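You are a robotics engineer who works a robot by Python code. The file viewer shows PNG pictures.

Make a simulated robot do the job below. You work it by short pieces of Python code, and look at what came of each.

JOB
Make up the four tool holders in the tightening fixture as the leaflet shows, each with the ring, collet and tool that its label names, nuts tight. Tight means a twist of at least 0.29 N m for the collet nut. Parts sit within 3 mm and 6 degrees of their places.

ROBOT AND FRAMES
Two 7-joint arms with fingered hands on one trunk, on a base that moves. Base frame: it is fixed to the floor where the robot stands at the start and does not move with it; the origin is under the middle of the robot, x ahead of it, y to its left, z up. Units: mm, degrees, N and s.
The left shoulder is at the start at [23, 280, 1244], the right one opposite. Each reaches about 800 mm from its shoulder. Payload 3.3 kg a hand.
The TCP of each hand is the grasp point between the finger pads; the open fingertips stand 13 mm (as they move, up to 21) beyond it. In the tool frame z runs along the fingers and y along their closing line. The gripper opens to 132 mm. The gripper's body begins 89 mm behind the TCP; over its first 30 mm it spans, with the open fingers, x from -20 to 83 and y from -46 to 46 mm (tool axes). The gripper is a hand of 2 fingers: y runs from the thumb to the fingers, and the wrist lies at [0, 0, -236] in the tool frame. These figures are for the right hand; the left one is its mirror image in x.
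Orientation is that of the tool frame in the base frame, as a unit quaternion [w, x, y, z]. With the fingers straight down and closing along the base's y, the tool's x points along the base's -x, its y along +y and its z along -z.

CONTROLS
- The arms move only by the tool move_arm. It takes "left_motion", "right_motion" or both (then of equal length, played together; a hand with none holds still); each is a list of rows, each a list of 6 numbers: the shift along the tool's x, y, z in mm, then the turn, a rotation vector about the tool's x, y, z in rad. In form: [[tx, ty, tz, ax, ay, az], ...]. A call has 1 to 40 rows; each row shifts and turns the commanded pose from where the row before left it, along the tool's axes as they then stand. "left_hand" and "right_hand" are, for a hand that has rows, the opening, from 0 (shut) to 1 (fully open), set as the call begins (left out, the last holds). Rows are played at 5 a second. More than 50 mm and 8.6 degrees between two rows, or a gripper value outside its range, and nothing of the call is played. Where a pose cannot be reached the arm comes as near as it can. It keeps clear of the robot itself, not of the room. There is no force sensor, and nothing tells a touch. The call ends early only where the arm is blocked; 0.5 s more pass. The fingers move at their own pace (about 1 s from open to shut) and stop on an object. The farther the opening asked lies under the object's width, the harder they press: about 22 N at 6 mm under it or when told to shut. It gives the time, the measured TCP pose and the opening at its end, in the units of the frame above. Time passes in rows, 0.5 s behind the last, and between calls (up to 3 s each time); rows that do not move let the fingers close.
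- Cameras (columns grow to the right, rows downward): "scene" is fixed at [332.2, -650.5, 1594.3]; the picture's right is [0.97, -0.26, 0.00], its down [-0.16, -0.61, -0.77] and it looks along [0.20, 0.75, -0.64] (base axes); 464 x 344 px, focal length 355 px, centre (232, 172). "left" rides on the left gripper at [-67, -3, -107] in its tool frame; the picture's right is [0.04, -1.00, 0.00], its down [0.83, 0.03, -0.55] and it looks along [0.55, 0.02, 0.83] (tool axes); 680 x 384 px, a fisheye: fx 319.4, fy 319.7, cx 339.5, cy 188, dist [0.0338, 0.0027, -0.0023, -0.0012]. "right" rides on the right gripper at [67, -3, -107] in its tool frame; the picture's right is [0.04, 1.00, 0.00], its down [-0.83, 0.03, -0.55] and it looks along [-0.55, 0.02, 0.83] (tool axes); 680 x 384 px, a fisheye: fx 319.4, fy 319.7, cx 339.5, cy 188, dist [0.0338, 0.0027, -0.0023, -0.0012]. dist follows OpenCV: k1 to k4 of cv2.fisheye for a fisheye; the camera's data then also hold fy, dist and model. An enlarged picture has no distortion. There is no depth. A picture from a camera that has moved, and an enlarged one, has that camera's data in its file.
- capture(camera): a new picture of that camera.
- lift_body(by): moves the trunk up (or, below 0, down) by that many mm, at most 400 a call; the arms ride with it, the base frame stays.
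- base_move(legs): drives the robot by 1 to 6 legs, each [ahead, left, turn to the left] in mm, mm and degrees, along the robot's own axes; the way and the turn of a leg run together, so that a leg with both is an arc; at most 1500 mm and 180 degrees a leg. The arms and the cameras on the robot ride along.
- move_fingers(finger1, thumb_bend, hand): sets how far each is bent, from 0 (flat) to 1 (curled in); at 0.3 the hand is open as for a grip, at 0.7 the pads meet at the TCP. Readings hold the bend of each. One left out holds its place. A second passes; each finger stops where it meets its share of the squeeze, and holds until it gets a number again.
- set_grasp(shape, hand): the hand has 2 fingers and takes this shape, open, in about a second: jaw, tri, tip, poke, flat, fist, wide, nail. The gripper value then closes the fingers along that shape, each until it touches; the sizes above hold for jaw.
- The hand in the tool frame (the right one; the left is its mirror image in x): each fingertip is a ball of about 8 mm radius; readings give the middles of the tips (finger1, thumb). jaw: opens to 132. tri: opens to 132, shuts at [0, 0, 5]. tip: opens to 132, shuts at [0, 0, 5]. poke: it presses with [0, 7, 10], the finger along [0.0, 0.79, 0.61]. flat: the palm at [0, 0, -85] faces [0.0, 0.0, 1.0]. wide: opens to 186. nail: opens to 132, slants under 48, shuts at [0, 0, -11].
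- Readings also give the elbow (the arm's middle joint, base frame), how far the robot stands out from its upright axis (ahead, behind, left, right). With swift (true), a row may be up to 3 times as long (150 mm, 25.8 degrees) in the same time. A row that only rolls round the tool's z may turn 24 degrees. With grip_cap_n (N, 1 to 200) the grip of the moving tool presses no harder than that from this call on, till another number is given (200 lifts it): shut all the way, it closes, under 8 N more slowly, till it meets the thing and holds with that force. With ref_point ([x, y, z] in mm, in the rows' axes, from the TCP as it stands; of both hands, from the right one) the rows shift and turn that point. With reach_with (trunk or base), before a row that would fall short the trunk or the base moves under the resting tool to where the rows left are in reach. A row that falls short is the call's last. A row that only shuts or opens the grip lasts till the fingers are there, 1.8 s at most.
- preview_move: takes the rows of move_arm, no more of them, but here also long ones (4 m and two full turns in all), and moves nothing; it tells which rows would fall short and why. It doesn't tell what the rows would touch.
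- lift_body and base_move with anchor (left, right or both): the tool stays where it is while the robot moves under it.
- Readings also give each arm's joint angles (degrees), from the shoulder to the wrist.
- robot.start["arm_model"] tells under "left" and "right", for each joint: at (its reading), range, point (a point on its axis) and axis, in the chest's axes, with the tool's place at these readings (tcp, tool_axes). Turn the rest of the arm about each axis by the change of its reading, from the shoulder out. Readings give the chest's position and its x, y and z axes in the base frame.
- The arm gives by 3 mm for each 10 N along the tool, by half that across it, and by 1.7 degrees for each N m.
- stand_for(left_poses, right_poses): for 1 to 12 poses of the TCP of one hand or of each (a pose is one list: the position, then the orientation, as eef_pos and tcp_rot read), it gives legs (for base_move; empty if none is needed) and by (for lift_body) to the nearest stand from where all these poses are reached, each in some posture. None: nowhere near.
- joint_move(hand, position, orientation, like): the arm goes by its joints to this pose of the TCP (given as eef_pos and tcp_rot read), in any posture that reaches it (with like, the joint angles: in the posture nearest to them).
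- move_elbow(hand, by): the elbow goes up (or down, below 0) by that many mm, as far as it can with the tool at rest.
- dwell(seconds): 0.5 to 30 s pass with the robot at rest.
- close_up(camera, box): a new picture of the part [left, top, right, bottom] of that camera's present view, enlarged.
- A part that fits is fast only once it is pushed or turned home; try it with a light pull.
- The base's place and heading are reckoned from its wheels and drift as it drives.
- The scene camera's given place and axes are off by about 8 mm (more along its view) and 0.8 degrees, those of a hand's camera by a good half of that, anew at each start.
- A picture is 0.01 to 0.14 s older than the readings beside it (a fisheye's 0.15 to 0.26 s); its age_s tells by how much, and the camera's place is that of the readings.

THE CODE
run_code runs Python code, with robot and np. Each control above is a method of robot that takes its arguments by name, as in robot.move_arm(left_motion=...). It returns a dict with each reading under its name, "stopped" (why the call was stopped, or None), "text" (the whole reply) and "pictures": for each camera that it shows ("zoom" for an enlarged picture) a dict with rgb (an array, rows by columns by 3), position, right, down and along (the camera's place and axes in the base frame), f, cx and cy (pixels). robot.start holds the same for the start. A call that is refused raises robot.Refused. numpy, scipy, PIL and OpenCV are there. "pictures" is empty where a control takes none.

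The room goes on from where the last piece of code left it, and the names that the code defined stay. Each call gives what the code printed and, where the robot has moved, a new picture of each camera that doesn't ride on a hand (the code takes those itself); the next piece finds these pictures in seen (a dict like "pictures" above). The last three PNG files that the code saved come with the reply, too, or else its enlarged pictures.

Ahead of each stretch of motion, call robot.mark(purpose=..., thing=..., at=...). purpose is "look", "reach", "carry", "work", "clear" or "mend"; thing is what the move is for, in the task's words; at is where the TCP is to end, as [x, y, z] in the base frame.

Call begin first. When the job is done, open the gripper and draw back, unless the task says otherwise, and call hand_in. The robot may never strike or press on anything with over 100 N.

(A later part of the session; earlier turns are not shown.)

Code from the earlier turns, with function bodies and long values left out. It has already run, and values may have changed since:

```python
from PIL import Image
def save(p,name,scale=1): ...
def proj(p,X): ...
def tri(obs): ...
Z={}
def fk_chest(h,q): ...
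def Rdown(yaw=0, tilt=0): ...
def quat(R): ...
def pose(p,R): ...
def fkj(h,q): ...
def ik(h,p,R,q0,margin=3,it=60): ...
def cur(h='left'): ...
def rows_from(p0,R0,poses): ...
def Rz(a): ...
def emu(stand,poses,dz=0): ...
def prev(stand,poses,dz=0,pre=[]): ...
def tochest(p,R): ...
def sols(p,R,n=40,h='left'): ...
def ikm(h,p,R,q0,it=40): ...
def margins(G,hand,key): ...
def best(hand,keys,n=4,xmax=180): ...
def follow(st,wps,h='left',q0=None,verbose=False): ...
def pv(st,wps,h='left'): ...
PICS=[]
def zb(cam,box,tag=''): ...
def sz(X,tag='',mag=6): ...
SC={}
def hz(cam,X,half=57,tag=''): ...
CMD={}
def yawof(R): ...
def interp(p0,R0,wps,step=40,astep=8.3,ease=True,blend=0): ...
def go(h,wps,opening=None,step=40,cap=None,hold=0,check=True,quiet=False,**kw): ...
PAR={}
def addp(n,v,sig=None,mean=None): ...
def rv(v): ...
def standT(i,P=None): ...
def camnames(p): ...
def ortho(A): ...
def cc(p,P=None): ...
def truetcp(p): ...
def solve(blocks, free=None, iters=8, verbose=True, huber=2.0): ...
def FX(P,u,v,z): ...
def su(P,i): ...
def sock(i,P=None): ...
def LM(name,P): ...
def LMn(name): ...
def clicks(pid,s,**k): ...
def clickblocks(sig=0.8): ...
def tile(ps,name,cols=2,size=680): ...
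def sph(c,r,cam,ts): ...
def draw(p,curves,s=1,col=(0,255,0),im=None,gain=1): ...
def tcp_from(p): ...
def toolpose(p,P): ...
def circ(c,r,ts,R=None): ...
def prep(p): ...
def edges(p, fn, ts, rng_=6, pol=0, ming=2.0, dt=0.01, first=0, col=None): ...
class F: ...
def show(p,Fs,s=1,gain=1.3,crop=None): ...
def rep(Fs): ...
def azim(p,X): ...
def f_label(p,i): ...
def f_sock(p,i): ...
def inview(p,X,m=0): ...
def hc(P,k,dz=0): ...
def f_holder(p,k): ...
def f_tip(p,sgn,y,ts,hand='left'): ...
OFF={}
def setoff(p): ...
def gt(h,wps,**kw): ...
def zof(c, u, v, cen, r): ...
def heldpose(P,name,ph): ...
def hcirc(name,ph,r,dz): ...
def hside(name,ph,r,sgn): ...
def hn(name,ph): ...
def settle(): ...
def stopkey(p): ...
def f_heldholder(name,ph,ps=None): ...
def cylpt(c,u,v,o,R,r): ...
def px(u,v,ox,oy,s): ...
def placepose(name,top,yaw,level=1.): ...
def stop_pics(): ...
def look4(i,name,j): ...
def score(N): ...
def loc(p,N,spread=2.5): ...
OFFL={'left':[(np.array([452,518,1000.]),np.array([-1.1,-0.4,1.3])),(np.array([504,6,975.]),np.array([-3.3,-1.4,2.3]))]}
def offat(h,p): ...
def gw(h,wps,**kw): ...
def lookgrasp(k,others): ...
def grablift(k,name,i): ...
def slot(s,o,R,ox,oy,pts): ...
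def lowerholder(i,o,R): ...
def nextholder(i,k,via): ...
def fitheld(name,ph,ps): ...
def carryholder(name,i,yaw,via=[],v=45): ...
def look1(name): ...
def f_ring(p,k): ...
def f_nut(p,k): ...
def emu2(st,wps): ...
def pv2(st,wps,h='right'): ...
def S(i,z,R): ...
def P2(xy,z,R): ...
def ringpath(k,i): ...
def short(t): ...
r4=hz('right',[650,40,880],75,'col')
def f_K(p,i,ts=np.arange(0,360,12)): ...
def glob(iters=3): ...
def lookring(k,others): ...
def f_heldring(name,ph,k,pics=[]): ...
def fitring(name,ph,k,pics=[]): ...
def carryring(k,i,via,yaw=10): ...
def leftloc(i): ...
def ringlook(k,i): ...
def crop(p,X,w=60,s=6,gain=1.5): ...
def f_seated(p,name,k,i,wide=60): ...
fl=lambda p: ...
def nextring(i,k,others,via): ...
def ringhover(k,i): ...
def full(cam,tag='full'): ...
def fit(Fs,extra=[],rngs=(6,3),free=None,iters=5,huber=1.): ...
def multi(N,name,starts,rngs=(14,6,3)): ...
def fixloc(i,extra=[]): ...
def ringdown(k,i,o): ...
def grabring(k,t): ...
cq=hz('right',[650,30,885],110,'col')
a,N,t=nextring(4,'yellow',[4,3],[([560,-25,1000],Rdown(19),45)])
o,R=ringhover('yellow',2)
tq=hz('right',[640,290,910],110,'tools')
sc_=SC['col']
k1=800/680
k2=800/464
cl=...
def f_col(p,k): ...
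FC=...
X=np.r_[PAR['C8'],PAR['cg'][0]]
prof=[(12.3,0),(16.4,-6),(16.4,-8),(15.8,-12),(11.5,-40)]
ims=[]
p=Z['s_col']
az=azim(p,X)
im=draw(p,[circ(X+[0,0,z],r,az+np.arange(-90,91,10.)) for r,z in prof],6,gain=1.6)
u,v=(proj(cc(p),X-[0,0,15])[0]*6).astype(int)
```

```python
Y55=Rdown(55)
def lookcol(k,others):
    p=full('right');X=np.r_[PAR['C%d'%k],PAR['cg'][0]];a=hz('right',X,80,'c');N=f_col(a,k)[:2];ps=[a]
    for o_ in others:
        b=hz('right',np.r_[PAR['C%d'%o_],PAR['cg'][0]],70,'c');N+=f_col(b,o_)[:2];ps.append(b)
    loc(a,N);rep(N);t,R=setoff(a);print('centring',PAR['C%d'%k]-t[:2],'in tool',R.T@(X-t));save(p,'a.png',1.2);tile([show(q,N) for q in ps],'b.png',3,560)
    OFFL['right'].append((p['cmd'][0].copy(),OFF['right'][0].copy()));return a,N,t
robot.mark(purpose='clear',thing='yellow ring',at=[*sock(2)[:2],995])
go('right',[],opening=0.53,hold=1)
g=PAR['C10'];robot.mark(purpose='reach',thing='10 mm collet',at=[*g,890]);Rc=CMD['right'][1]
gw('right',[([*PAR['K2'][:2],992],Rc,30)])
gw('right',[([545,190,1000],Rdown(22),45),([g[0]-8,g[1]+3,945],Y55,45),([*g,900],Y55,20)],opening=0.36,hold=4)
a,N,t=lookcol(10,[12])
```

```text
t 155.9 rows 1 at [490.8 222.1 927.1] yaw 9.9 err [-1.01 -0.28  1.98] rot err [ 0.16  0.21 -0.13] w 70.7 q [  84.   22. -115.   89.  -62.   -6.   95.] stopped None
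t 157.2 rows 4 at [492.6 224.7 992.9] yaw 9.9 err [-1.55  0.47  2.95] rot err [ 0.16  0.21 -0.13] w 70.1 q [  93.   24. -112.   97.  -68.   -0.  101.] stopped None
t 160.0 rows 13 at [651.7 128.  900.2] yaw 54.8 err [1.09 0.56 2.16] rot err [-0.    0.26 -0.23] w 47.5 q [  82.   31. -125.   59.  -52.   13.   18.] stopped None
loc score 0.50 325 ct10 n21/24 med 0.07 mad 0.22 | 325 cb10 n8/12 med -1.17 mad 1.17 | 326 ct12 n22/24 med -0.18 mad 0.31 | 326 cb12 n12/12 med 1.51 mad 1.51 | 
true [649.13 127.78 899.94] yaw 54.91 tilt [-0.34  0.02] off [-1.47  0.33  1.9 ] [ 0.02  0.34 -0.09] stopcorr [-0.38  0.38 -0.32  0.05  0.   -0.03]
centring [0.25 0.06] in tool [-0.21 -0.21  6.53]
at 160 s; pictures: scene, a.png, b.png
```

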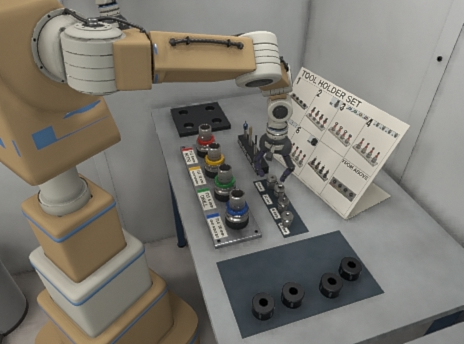

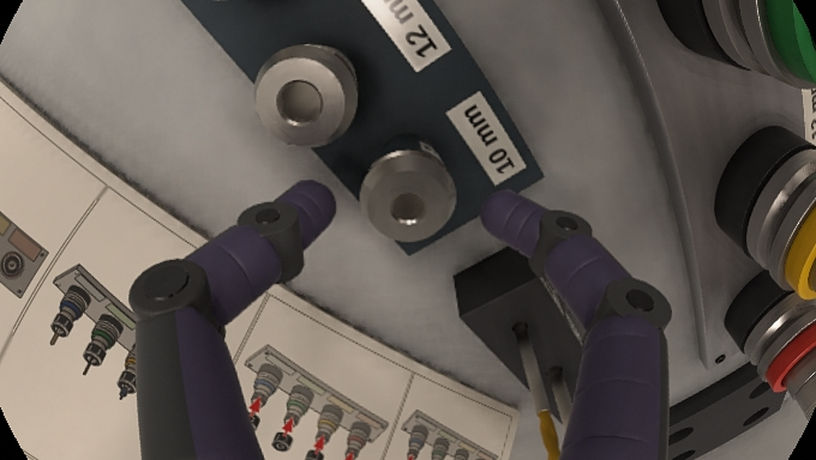

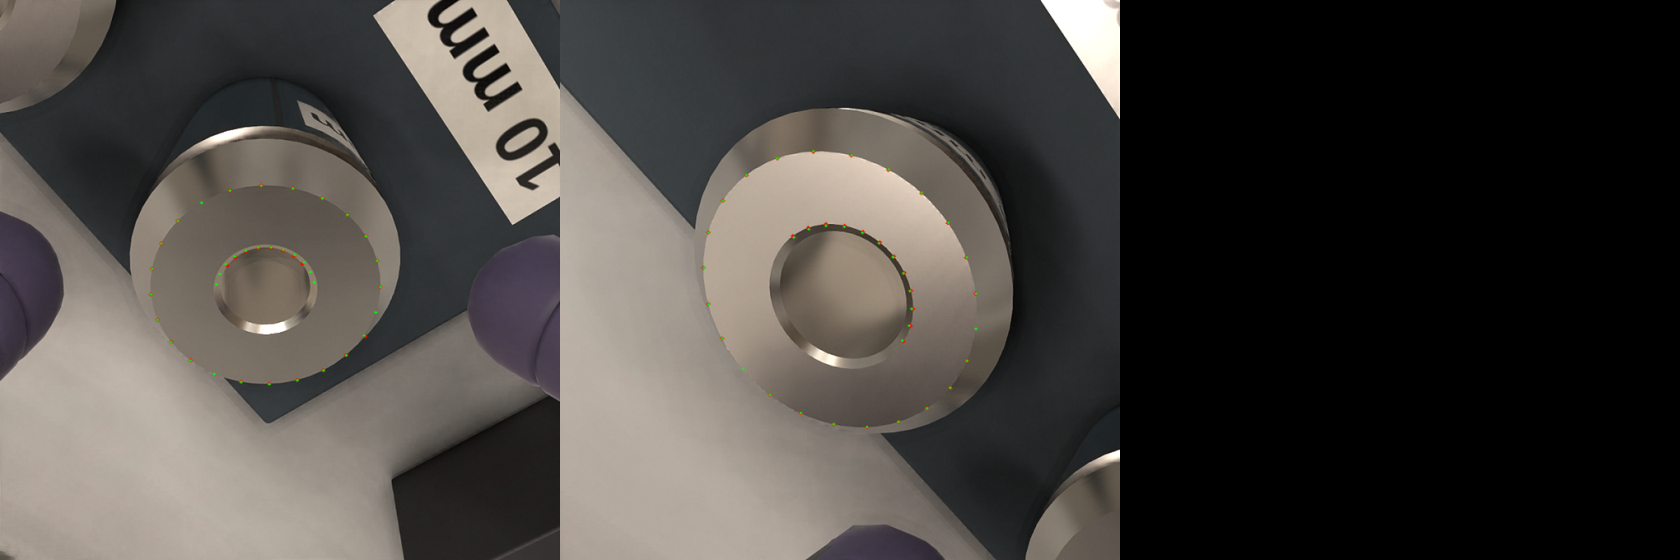

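```python
def f_heldcol(name,ph,k,pics=[]):
    o,_=heldpose(PAR,name,ph);az=azim(ph,o);n=hn(name,ph)
    L=[F(ph,n,hcirc(name,ph,13.46,0),np.arange(0,360,10),'top',ming=1.2),
       F(ph,n,hcirc(name,ph,16.42,-6.2),az+np.linspace(-55,55,12),'head',ming=1.5),
       F(ph,n,hcirc(name,ph,11.8,-40.3),az+np.linspace(-45,45,10),'bot',ming=1.5,sig=1.5)]
    for q in pics:
        az=azim(q,o)
        L+=[F(q,n,hcirc(name,ph,11.8,-40.3),az+np.linspace(-80,80,12),'qbot',ming=1.5),F(q,n,hcirc(name,ph,13.46,0),np.arange(0,360,20),'qtop',ming=1.5)]
    return L
def fitcol(name,ph,k,pics=[],use=('top','head','bot')):
    G=[f for f in f_heldcol(name,ph,k) if f.lab in use];g=PAR[name].copy()
    sc=multi(G,name,[g+d for d in([0,0,0,0,0],[0,0,2,0,0],[0,0,-2,0,0],[0,0,0,0,5],[0,0,0,0,-5],[0,2,0,0,0],[0,-2,0,0,0])],rngs=(14,6,3))
    rep(G);o,R=heldpose(PAR,name,ph);print(name,PAR[name],'top',o,'bottom',o-40.3*R[:,2],'tilt',np.degrees(R[:2,2]));return G,o,R
def grabcol(k,t):
    c0,Rc=CMD['right'];d=np.r_[PAR['C%d'%k]-t[:2],889.8-t[2]]
    go('right',[(c0+d,Rc,6)],hold=1)
    r=go('right',[],opening=0,cap=12,hold=3);print(r['right_fingertips'])
    p=full('right');a=hz('right',p['tcp'][0]+[0,0,-5],80,'held');camnames(a)
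    addp('gc%d'%k,[0,0.5,-3.6,0,0],[3,3,3,8,8]);G,o,R=fitcol('gc%d'%k,a,k);Image.fromarray(show(a,G)).save('a.png');return a
a=grabcol(10,t)
```

```text
t 161.7 rows 4 at [650.9 128.  890.4] yaw 54.8 err [0.04 0.5  2.5 ] rot err [-0.06  0.36 -0.23] w 47.5 q [  81.   30. -125.   57.  -51.   13.   18.] stopped None
t 163.2 rows 3 at [650.7 127.7 889.9] yaw 54.8 err [-0.16  0.2   2.  ] rot err [-0.06  0.36 -0.23] w 28.2 q [  81.   30. -125.   57.  -51.   13.   18.] stopped None
[[-0.4, 21.5, 4.4], [0.1, -21.3, 4.6]]
328 top n33/36 med -0.15 mad 0.36 | 328 head n12/12 med 0.15 mad 0.38 | 328 bot n10/10 med -0.41 mad 0.44 | 
gc10 [-0.35  0.8  -3.07  0.98 -0.75] top [647.51 129.3  893.51] bottom [648.08 129.34 853.21] tilt [-0.81 -0.06]
at 163 s; pictures: scene, a.png
```

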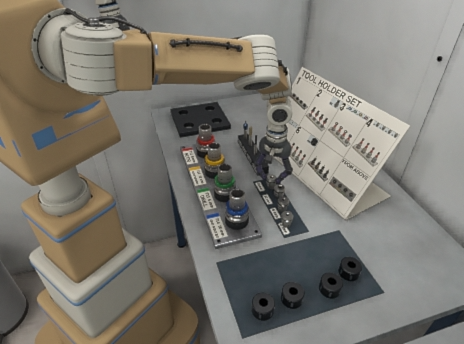

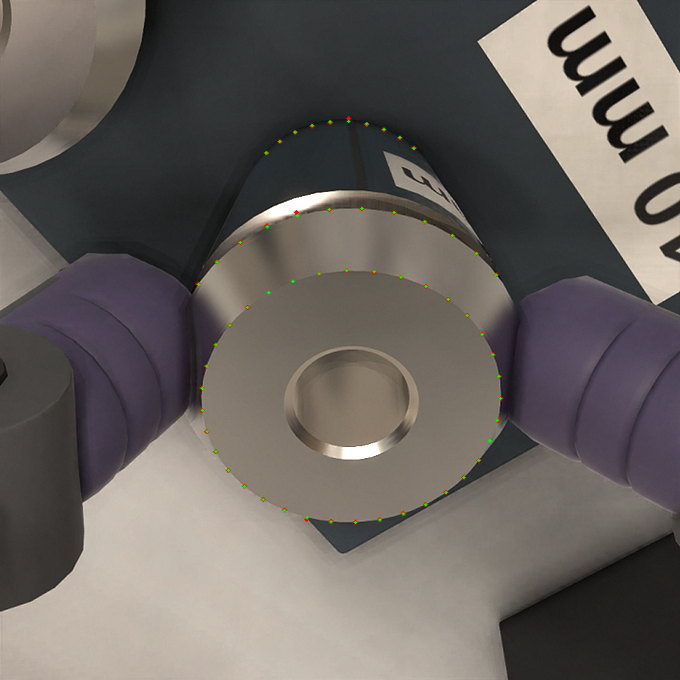

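```python
def carrycol(k,i,via,yaw=25):
    robot.mark(purpose='carry',thing='%d mm collet'%k,at=[*sock(i)[:2],982])
    K=PAR['K%d'%i];c0,Rc=CMD['right'];o=OFF['right'][0]
    p2=placepose('gc%d'%k,[K[0],K[1],969+5+40.3],yaw,0)
    gw('right',[(c0+o+[0,0,50],Rc,18)]+via+[(p2[0]+[0,0,12],p2[1],40),(*p2,10)],hold=5)
def colhover(k,i,use=('top','head','bot')):
    p,N,ps=fixloc(i);a=hz('right',p['tcp'][0]+[0,0,-10],90,'held')
    pl_,NL=leftloc(i);b=hz('left',PAR['K%d'%i]+[0,0,15],57,'side');s=sz(PAR['K%d'%i])
    G,o,R=fitcol('gc%d'%k,a,k,use=use);print(PAR['K%d'%i])
    G+=f_heldcol('gc%d'%k,a,k,[b,s])[3:]
    OFFL['right'].append((p['cmd'][0].copy(),OFF['right'][0].copy()))
    tile([show(a,G),show(b,G),show(s,G)],'b.png',3,640);return o,R
carrycol(10,4,[([610,95,1010],Rdown(47),38)])
o,R=colhover(10,4)
```

```text
t 167.5 rows 18 at [ 509.4    3.8 1011.4] yaw 25.0 err [ 1.41 -0.67  2.66] rot err [-0.02  0.11 -0.04] w 28.4 q [ 101.   68. -119.  129.  -73.   -9.   71.] stopped None
loc score 0.83 330 lab2 n32/32 med 0.03 mad 0.03 | 331 lab3 n31/32 med -0.01 mad 0.07 | 332 lab4 n24/32 med 0.03 mad 0.11 | 
true [ 507.73    3.29 1011.95] yaw 25.01 tilt [-0.05 -0.02] off [-0.26 -1.18  3.21] [-0.02  0.05  0.01] stopcorr [ 0.52 -0.76  1.52  0.   -0.01 -0.11]
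loc score 0.93 333 top n33/36 med 0.07 mad 0.22 | 333 head n11/12 med -0.15 mad 0.31 | 333 bot n10/10 med -0.01 mad 0.06 | 
gc10 [-0.3   1.01 -3.35  1.45 -0.11] top [ 507.58    4.33 1015.3 ] bottom [508.05   3.43 975.01] tilt [-0.66  1.29]
[506.89   5.69 968.95]
at 167 s; pictures: scene, b.png
```

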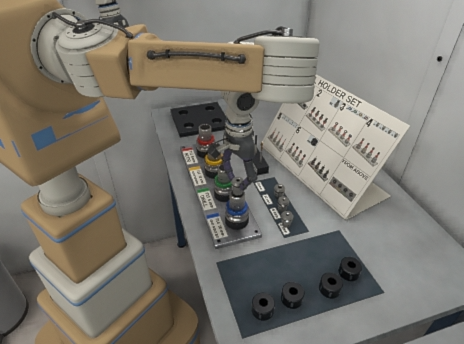

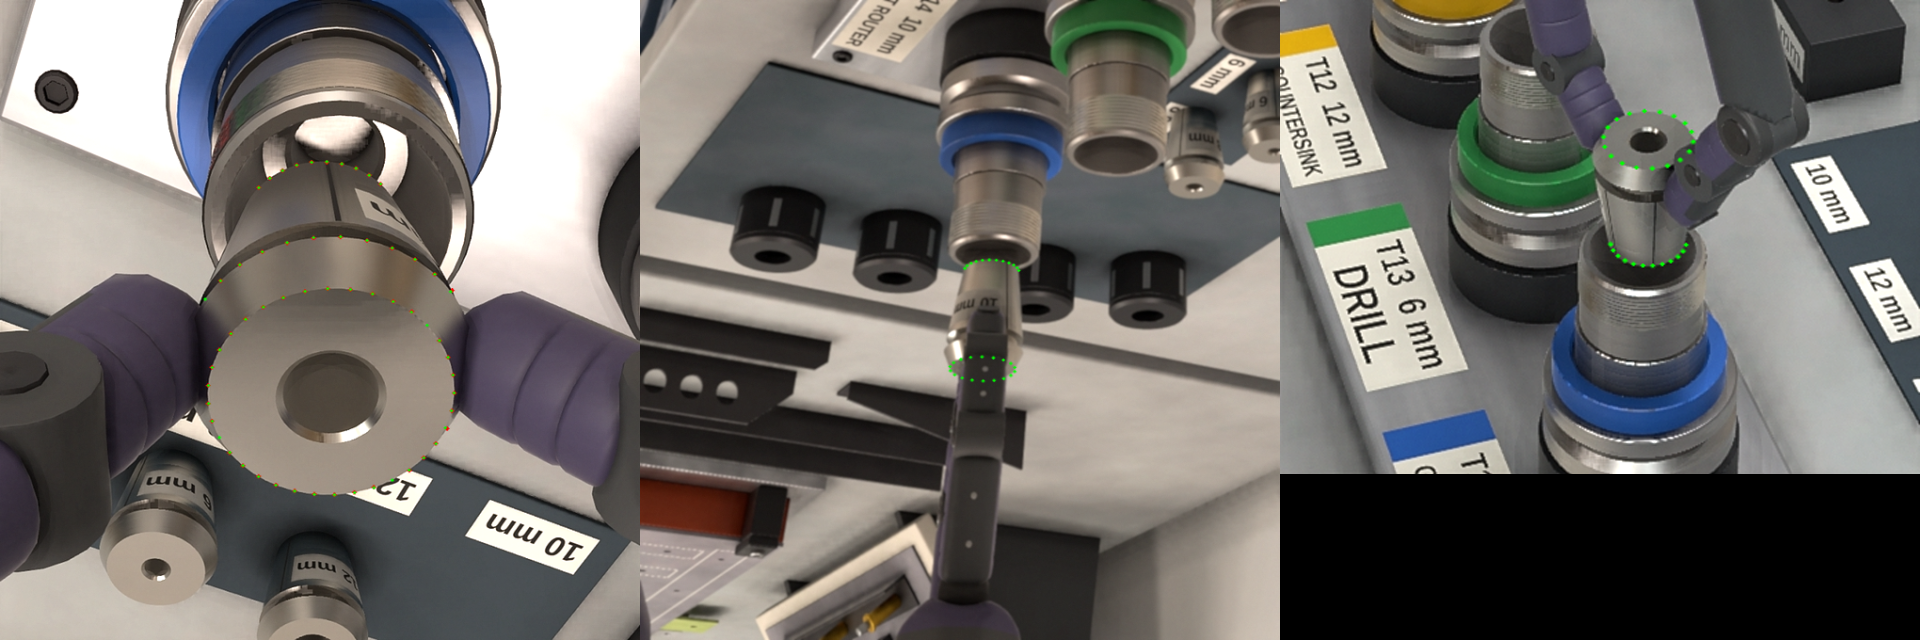

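```python
def f_colseat(p,name,k):
    az=azim(p,PAR[name])
    return[F(p,[name],lambda P,c,ts:circ(P[name],13.46,ts),np.arange(0,360,10),'top',ming=1.2),F(p,[name],lambda P,c,ts:circ(P[name]-[0,0,6.2],16.42,ts),az+np.linspace(-55,55,12),'head',ming=1.5)]
def coldown(k,i,o,R):
    c0,Rc=CMD['right'];d=np.r_[PAR['K%d'%i][:2]-(o-15*R[:,2])[:2],0];print('d',d);t=c0+OFF['right'][0]
    go('right',[(c0+d+[0,0,-6],Rc,5),(c0+d+[0,0,981.3-t[2]],Rc,6)],hold=1)
def colcheck(k,i):
    p,N,ps=fixloc(i);n='Q%d'%i;addp(n,[*PAR['K%d'%i][:2],980],[2,2,6]);a=hz('right',PAR[n],80)
    pl_,NL=leftloc(i);b=hz('left',PAR[n],57,'side');s=sz(PAR[n]);print()
    G=f_colseat(a,n,k);g=PAR[n].copy();multi(G,n,[g+[0,0,dz] for dz in(-4,-2,0,2,4,6)]);rep(G);print(n,PAR[n],'K',PAR['K%d'%i])
    G+=f_colseat(b,n,k)+f_colseat(s,n,k);tile([show(a,G),show(b,G),show(s,G)],'c.png',3,640)
coldown(10,4,o,R)
colcheck(10,4)
```

```text
d [-0.87  1.7   0.  ]
t 169.2 rows 8 at [507.    7.5 981.1] yaw 25.0 err [-0.12  1.34  3.01] rot err [-0.16  0.2  -0.04] w 28.7 q [  94.   66. -120.  125.  -67.  -13.   69.] stopped None
loc score 0.84 340 lab2 n32/32 med 0.02 mad 0.02 | 341 lab3 n31/32 med -0.05 mad 0.12 | 342 lab4 n23/32 med 0.15 mad 0.18 | 
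true [506.01   7.01 982.14] yaw 24.99 tilt [-0.06 -0.08] off [-1.11  0.85  4.04] [-0.08  0.06 -0.01] stopcorr [ 0.89 -0.63  1.29  0.08 -0.01 -0.08]
loc score 0.92 
343 top n17/36 med -0.08 mad 1.22 | 343 head n12/12 med 0.24 mad 1.20 | 
Q4 [508.58   6.25 971.51] K [506.89   5.69 968.95]
at 169 s; pictures: scene, c.png
```

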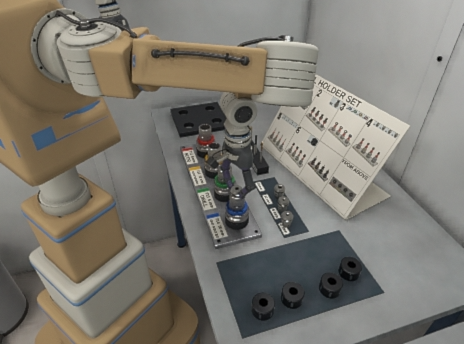

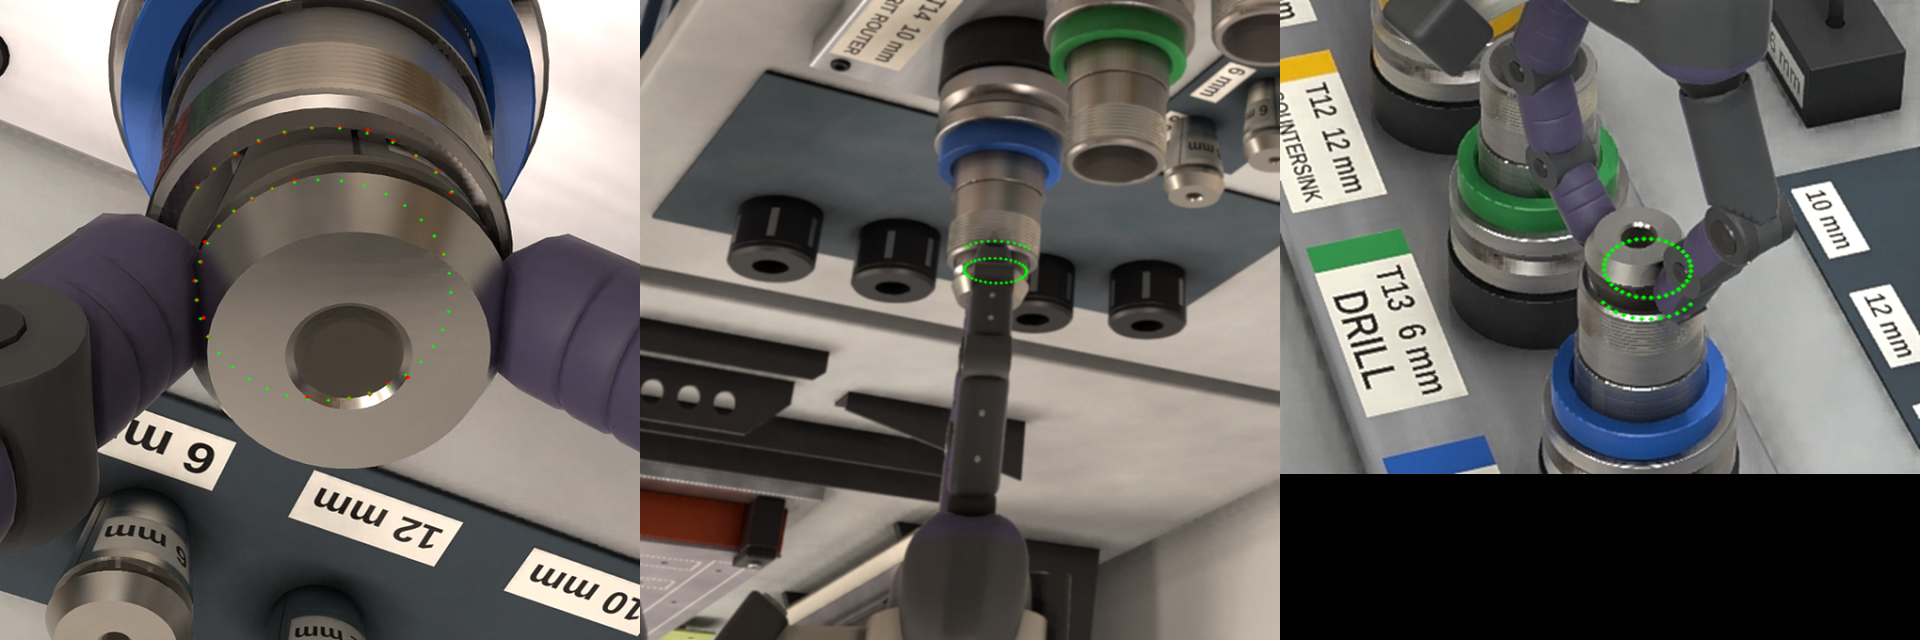

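```python
def colcheck(k,i):
    p,N,ps=fixloc(i);n='Q%d'%i;addp(n,[*PAR['K%d'%i][:2],979],[1,1,6]);a=hz('right',PAR[n],80)
    pl_,NL=leftloc(i);b=hz('left',PAR[n],57,'side');s=sz(PAR[n]);print()
    G=f_colseat(a,n,k);g=PAR[n].copy();sc=multi(G,n,[g+[0,0,dz] for dz in np.arange(-7,9,1.5)],rngs=(8,4));rep(G);print(n,PAR[n],'K',PAR['K%d'%i],sc)
    G+=f_colseat(b,n,k)+f_colseat(s,n,k);tile([show(a,G),show(b,G),show(s,G)],'c.png',3,640)
robot.mark(purpose='clear',thing='10 mm collet',at=[507,6,1000])
go('right',[],opening=0.36,hold=2)
colcheck(10,4)
```

```text
t 170.3 rows 2 at [506.8   8.  981.4] yaw 25.0 err [-0.32  1.84  3.31] rot err [-0.02  0.11 -0.04] w 48.6 q [  94.   66. -120.  125.  -67.  -13.   69.] stopped None
loc score 0.82 350 lab2 n32/32 med 0.06 mad 0.11 | 351 lab3 n31/32 med 0.07 mad 0.09 | 352 lab4 n23/32 med 0.11 mad 0.15 | 
true [505.47   7.62 981.13] yaw 25.02 tilt [-0.07  0.02] off [-1.65  1.46  3.04] [0.02 0.07 0.02] stopcorr [ 0.56 -0.45  0.06  0.12 -0.   -0.05]
loc score 0.91 
353 top n33/36 med 0.04 mad 0.15 | 353 head n12/12 med -0.25 mad 0.25 | 
Q4 [507.06   5.84 980.23] K [506.89   5.69 968.95] 0.7941443690202595
at 170 s; pictures: scene, c.png
```

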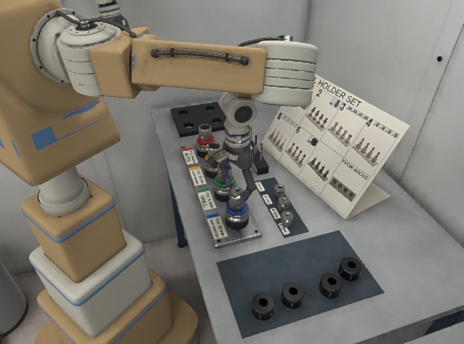

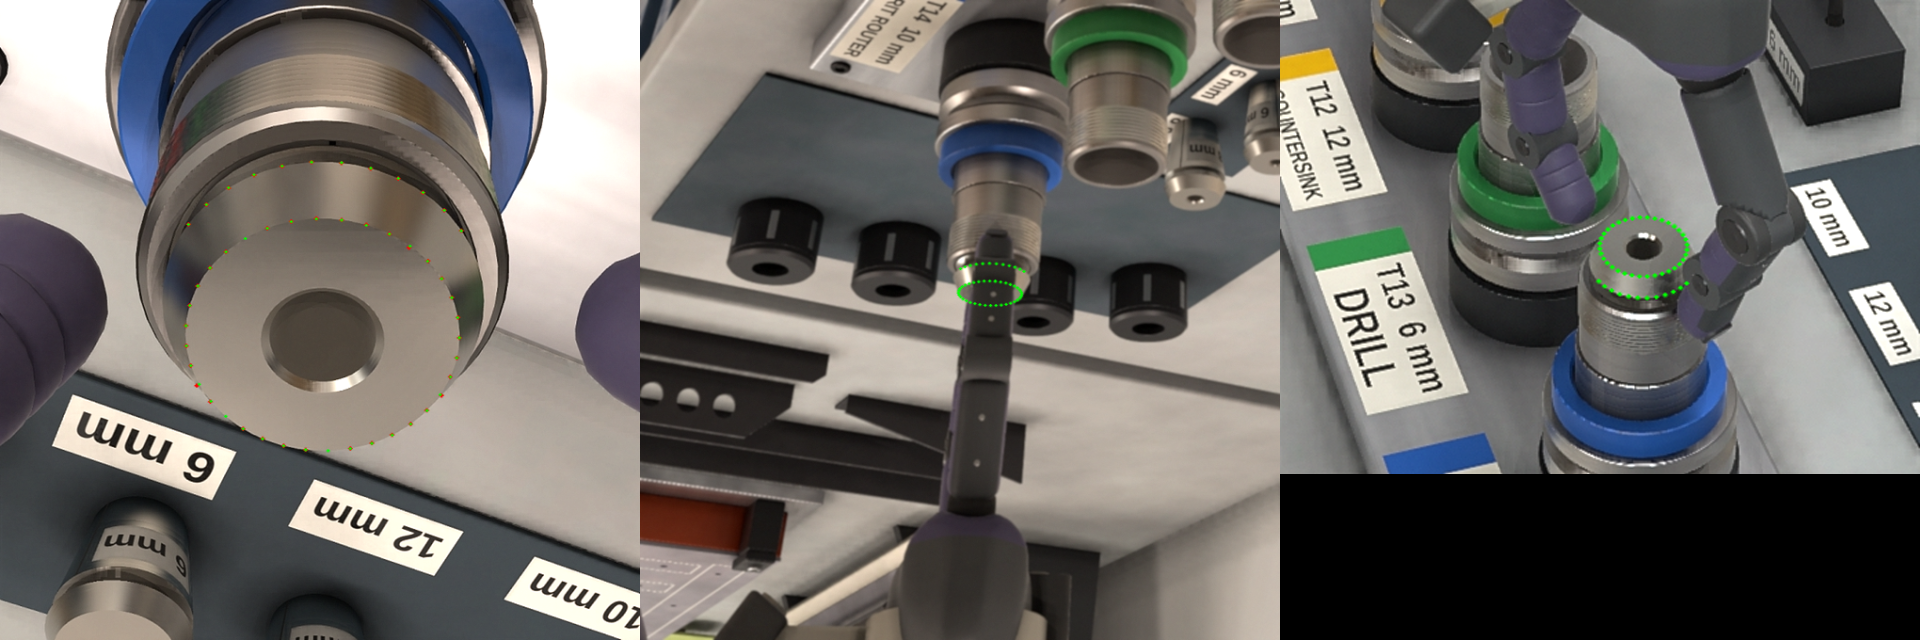

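```python
def nextcol(i,k,others,via=[]):
    g=PAR['C%d'%k];robot.mark(purpose='reach',thing='%d mm collet'%k,at=[*g,890]);Rc=CMD['right'][1];K=PAR['K%d'%i]
    gw('right',[([K[0],K[1],1003],Rc,25)]+via+[([g[0]-8,g[1],940],Y55,45),([*g,900],Y55,20)],hold=4)
    return lookcol(k,others)
a,N,t=nextcol(4,8,[6],[([555,-7,1003],Rdown(35),45)])
```

```text
t 173.0 rows 13 at [640.4 -27.4 901.2] yaw 54.8 err [0.7  1.63 3.17] rot err [ 0.1   0.05 -0.23] w 48.4 q [  83.   59. -124.   80.  -50.    3.    6.] stopped None
loc score 0.61 360 ct8 n22/24 med -0.02 mad 0.34 | 360 cb8 n12/12 med 0.67 mad 0.67 | 361 ct6 n23/24 med 0.04 mad 0.23 | 361 cb6 n11/12 med 0.82 mad 0.82 | 
true [638.76 -27.61 900.68] yaw 54.80 tilt [-0.17  0.29] off [-0.94  1.42  2.65] [ 0.29  0.17 -0.2 ] stopcorr [ 1.39 -1.02  0.86  0.06 -0.   -0.11]
centring [-0.02 -1.34] in tool [ 1.12 -0.8   7.27]
at 173 s; pictures: scene, a.png, b.png
```

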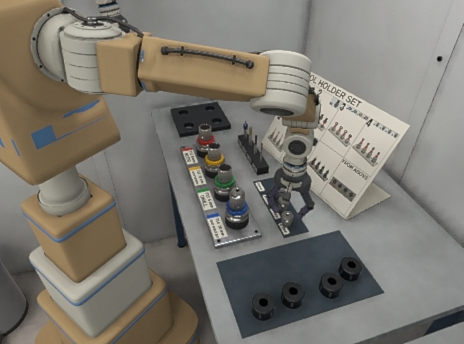

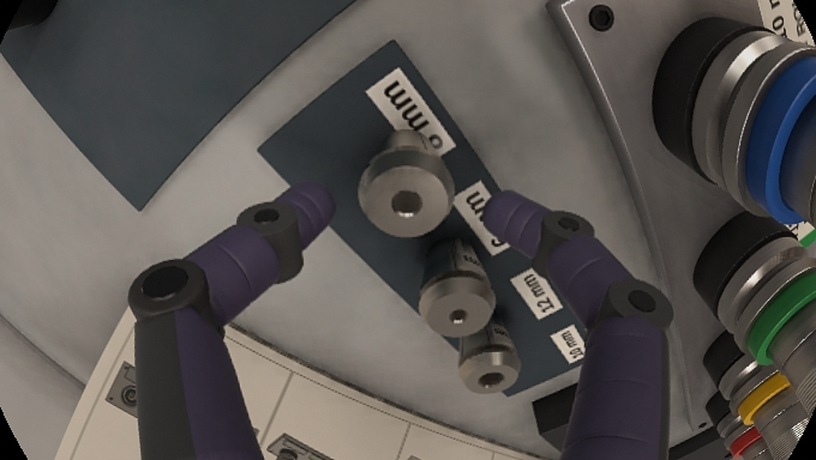

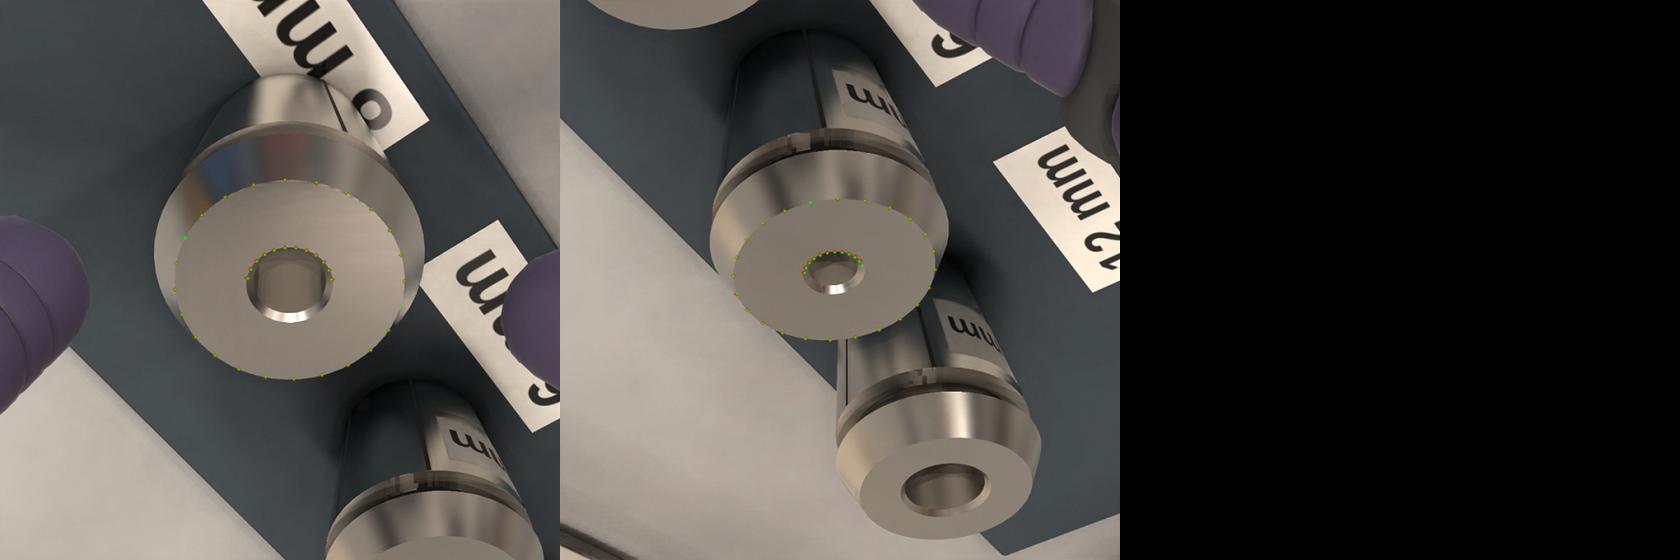

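```python
a=grabcol(8,t)
carrycol(8,1,[([600,70,1015],Rdown(47),42)])
o,R=colhover(8,1)
```

```text
t 174.1 rows 4 at [640.7 -29.7 889.1] yaw 54.8 err [1.01 0.67 1.95] rot err [ 0.1   0.05 -0.23] w 48.4 q [  81.   58. -124.   78.  -48.    3.    6.] stopped None
t 175.9 rows 3 at [640.5 -29.5 888.6] yaw 54.8 err [0.81 0.87 1.45] rot err [ 0.1   0.05 -0.23] w 27.8 q [  80.   58. -124.   78.  -48.    3.    6.] stopped None
[[-0.4, 22.5, 4.6], [-0.2, -19.7, 3.8]]
363 top n36/36 med 0.07 mad 0.21 | 363 head n11/12 med -0.17 mad 0.27 | 363 bot n10/10 med -0.77 mad 1.27 | 
gc8 [-0.45  1.45 -4.74  0.51 -0.08] top [637.15 -28.37 893.36] bottom [637.41 -28.26 853.07] tilt [-0.37 -0.15]
t 181.5 rows 23 at [ 487.1  332.  1010.9] yaw 24.8 err [-1.11 -1.49  3.39] rot err [ 0.15  0.39 -0.18] w 27.7 q [  94.    2. -112.   65.  -71.   12.   78.] stopped None
loc score 0.71 365 lab1 n24/32 med -0.01 mad 0.11 | 
true [ 486.38  333.36 1009.84] yaw 24.84 tilt [-0.17  0.19] off [-1.83 -0.13  2.33] [ 0.19  0.17 -0.16] stopcorr [ 2.01  0.72 -1.28  0.   -0.01 -0.05]
loc score 0.94 366 top n34/36 med 0.06 mad 0.16 | 366 head n12/12 med -0.12 mad 0.21 | 366 bot n10/10 med -0.03 mad 0.15 | 
gc8 [-0.69  1.46 -4.78  0.39  0.61] top [ 486.41  334.96 1014.63] bottom [486.02 334.66 974.33] tilt [0.56 0.42]
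[485.64 335.21 968.95]
at 182 s; pictures: scene, a.png, b.png
```

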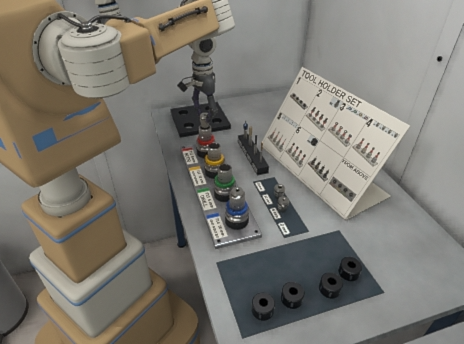

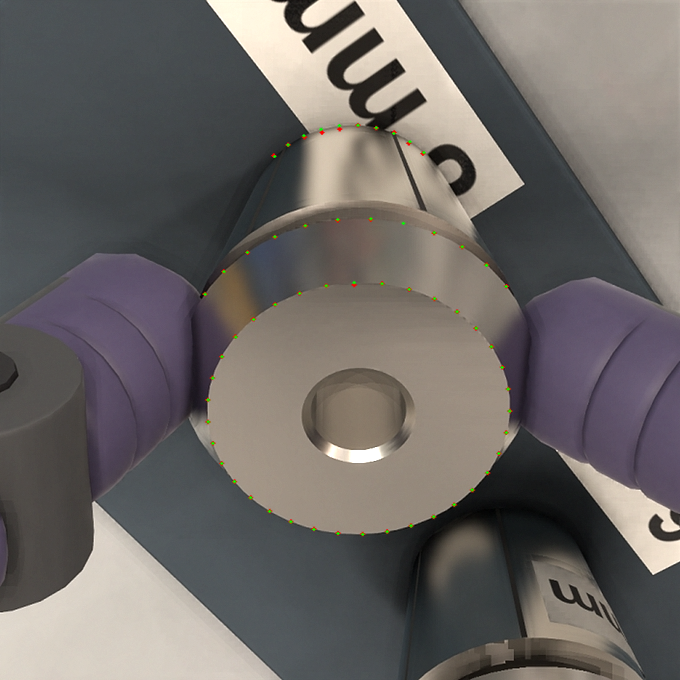

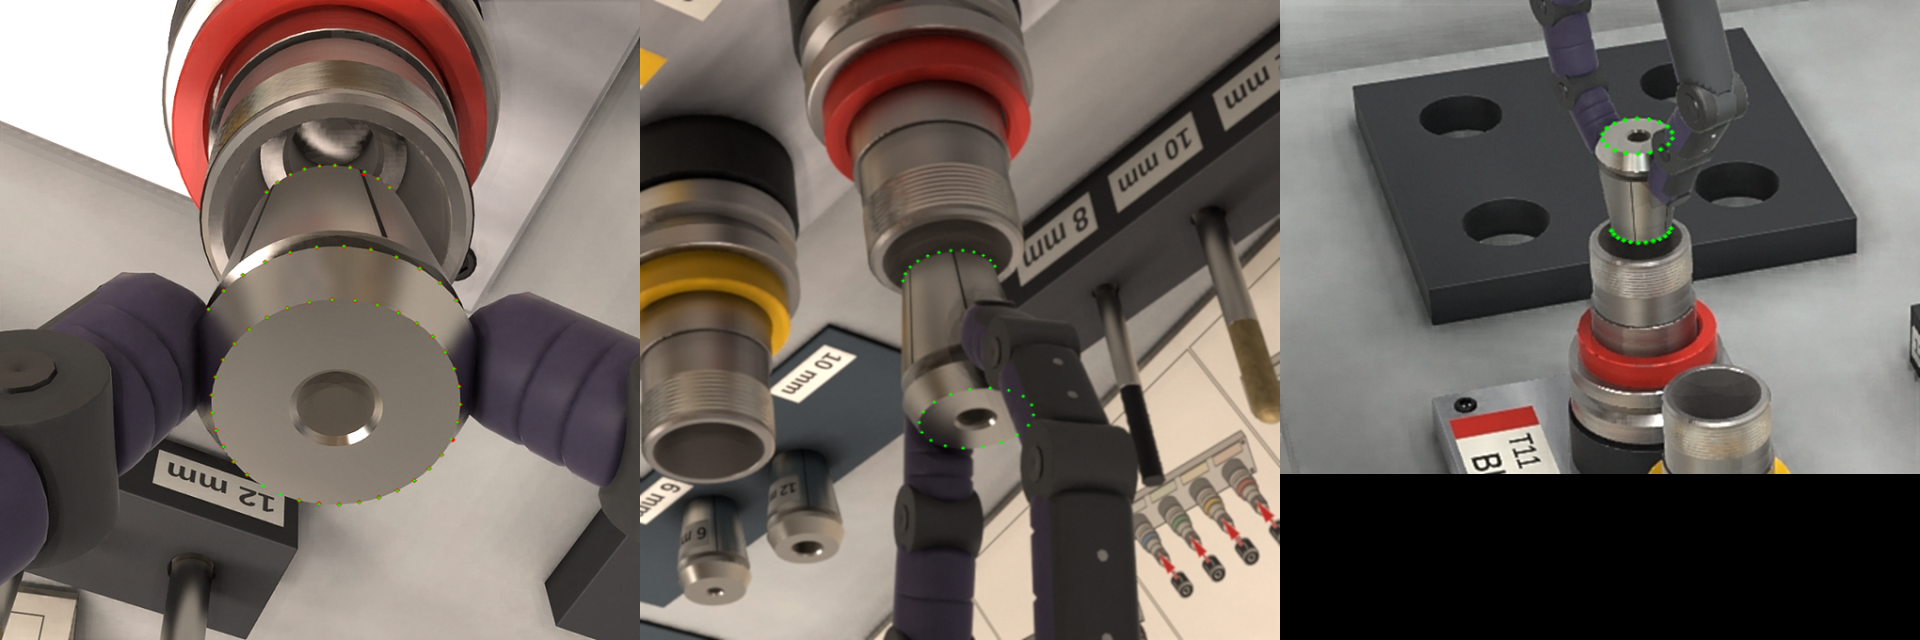

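```python
def colset(k,i,o,R):
    coldown(k,i,o,R)
    robot.mark(purpose='clear',thing='%d mm collet'%k,at=[*sock(i)[:2],1000])
    go('right',[],opening=0.36,hold=2)
    colcheck(k,i)
colset(8,1,o,R)
```

```text
d [-0.63  0.36  0.  ]
t 183.2 rows 8 at [486.8 333.7 981.6] yaw 24.8 err [-0.78 -0.15  2.63] rot err [ 0.04  0.36 -0.18] w 27.7 q [  90.    0. -113.   61.  -69.   11.   76.] stopped None
t 184.4 rows 2 at [487.7 335.3 982.7] yaw 24.8 err [0.12 1.45 3.73] rot err [ 0.04  0.36 -0.18] w 47.2 q [  90.    0. -113.   61.  -69.   11.   76.] stopped None
loc score 0.71 373 lab1 n24/32 med -0.01 mad 0.06 | 
true [485.5  334.69 982.27] yaw 24.88 tilt [-0.14  0.18] off [-2.08  0.85  3.31] [ 0.18  0.14 -0.12] stopcorr [ 0.12 -0.61 -0.67  0.   -0.   -0.1 ]
loc score 0.95 
374 top n34/36 med 0.05 mad 0.10 | 374 head n12/12 med -0.16 mad 0.24 | 
Q1 [485.15 336.   980.2 ] K [485.64 335.21 968.95] 0.8298743299973289
at 184 s; pictures: scene, c.png
```

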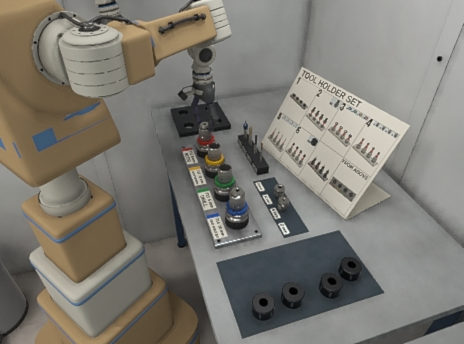

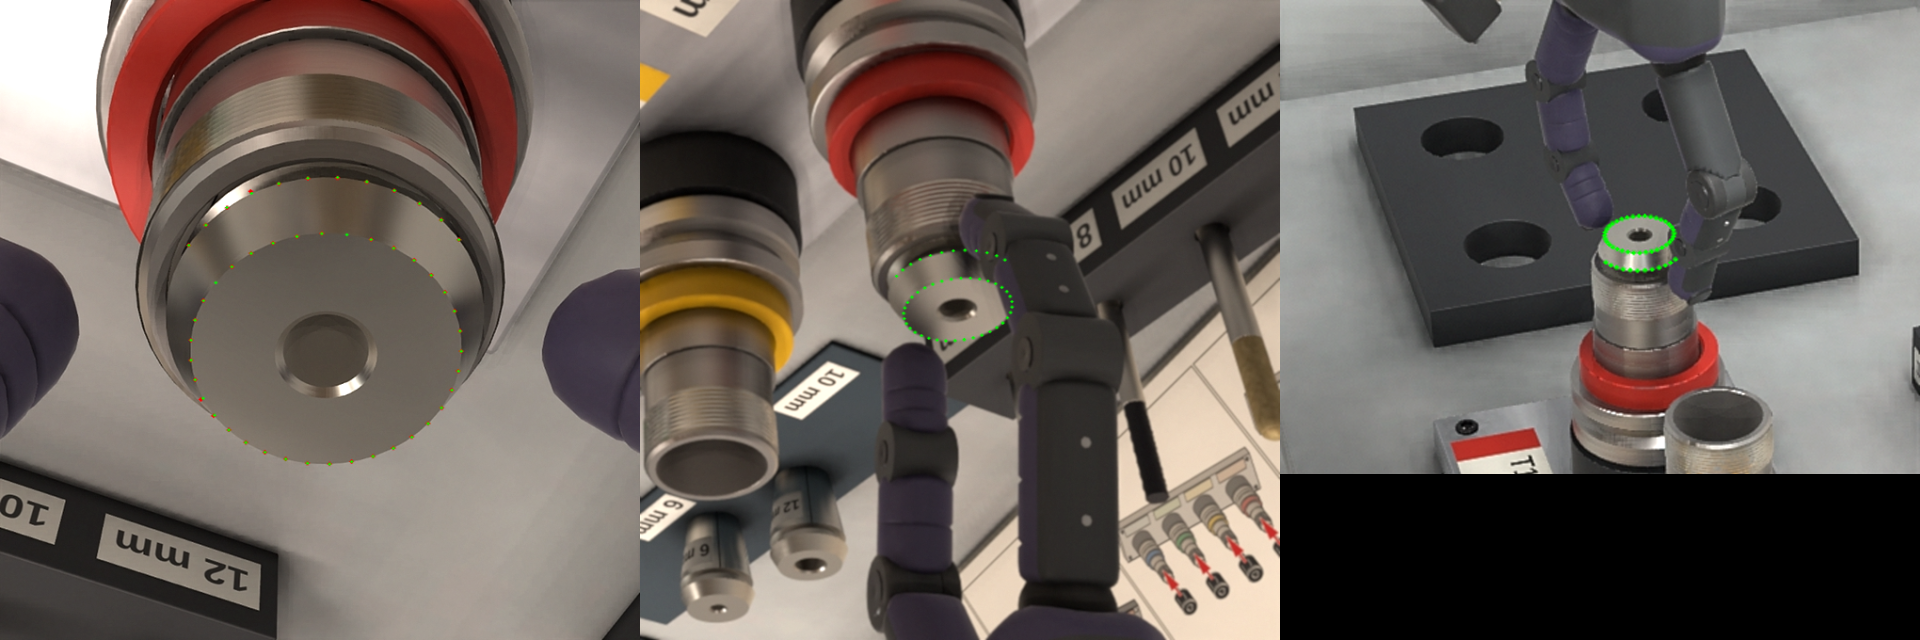

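```python
a,N,t=nextcol(1,12,[6],[([520,290,1005],Rdown(31),45),([610,135,992],Rdown(48),48)])
```

```text
t 188.5 rows 16 at [658.8  81.  899.9] yaw 54.7 err [0.43 0.85 2.01] rot err [ 0.    0.   -0.33] w 47.2 q [  84.   38. -128.   65.  -49.   11.   16.] stopped None
loc score 0.58 381 ct12 n23/24 med -0.09 mad 0.21 | 381 cb12 n12/12 med 1.21 mad 1.21 | 382 ct6 n24/24 med -0.06 mad 0.27 | 382 cb6 n12/12 med 1.85 mad 1.85 | 
true [656.86  80.62 899.84] yaw 54.79 tilt [0.02 0.07] off [-1.51  0.47  1.95] [ 0.07 -0.02 -0.21] stopcorr [ 1.66 -1.4   0.35  0.01  0.03 -0.05]
centring [ 0.3  -0.06] in tool [-0.12 -0.28  6.43]
at 188 s; pictures: scene, a.png, b.png
```

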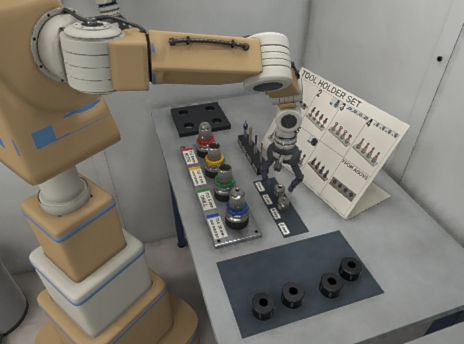

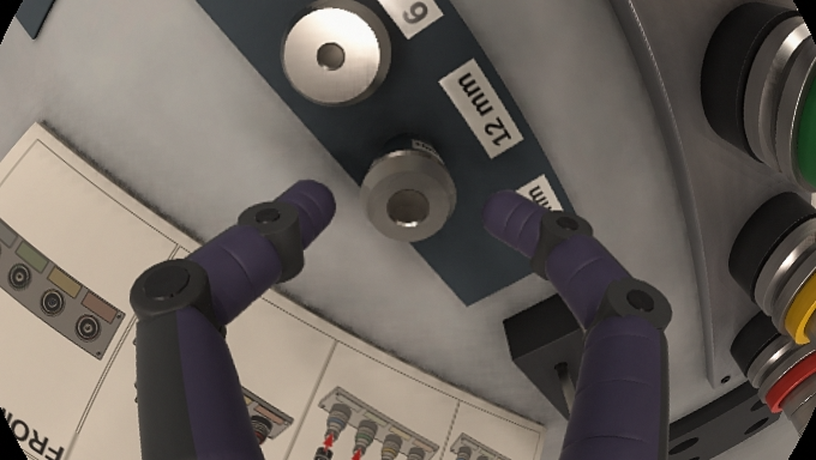

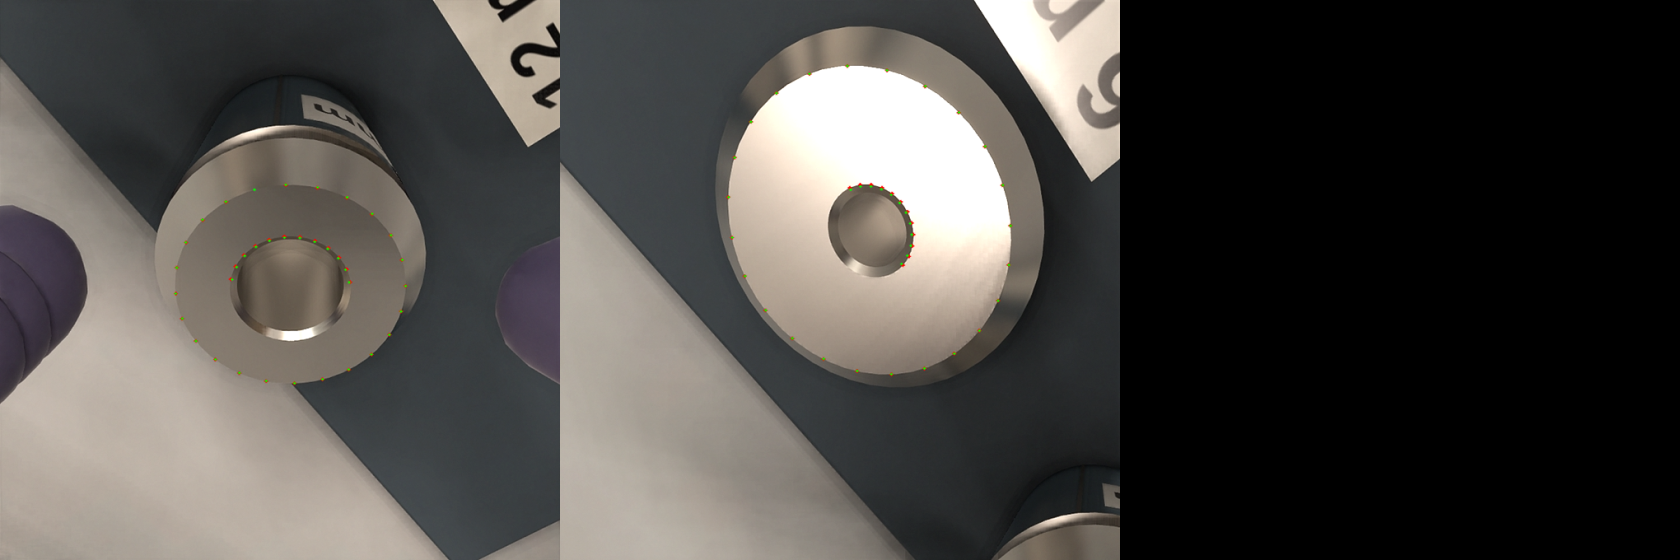

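```python
a=grabcol(12,t)
carrycol(12,2,[([605,125,1015],Rdown(46),40)])
o,R=colhover(12,2)
```

```text
t 189.3 rows 4 at [658.   80.5 891.2] yaw 54.8 err [-0.67  0.41  3.35] rot err [ 0.    0.   -0.23] w 47.2 q [  81.   38. -125.   62.  -50.   10.   14.] stopped None
t 191.1 rows 3 at [658.   80.5 890.8] yaw 54.7 err [-0.67  0.41  2.95] rot err [ 0.    0.   -0.33] w 28.1 q [  81.   38. -125.   62.  -50.   10.   14.] stopped None
[[-0.2, 21.7, 4.7], [-0.6, -20.9, 4.6]]
384 top n34/36 med -0.06 mad 0.32 | 384 head n11/12 med 0.14 mad 0.24 | 384 bot n10/10 med -0.21 mad 0.35 | 
gc12 [ 0.12  1.36 -2.74  0.97 -0.49] top [654.    82.47 894.22] bottom [654.8   82.46 853.93] tilt [-1.15  0.02]
t 195.2 rows 18 at [ 494.4  224.2 1013.9] yaw 24.8 err [-0.41  1.    4.46] rot err [ 0.02 -0.11 -0.18] w 28.1 q [  96.   24. -112.   98.  -70.    2.   87.] stopped None
loc score 0.83 386 lab1 n32/32 med -0.04 mad 0.06 | 387 lab2 n24/32 med 0.02 mad 0.08 | 
true [ 492.45  224.2  1012.97] yaw 24.82 tilt [0.1  0.07] off [-2.36  1.    3.53] [ 0.07 -0.1  -0.18] stopcorr [ 0.68 -0.69 -0.35  0.03 -0.   -0.16]
loc score 0.91 388 top n34/36 med 0.03 mad 0.17 | 388 head n11/12 med -0.09 mad 0.16 | 388 bot n10/10 med -0.06 mad 0.08 | 
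gc12 [ 0.08  1.39 -2.95  0.96 -0.01] top [ 491.78  225.42 1015.92] bottom [492.14 224.85 975.62] tilt [-0.5  0.8]
[492.62 224.81 969.06]
at 195 s; pictures: scene, a.png, b.png
```

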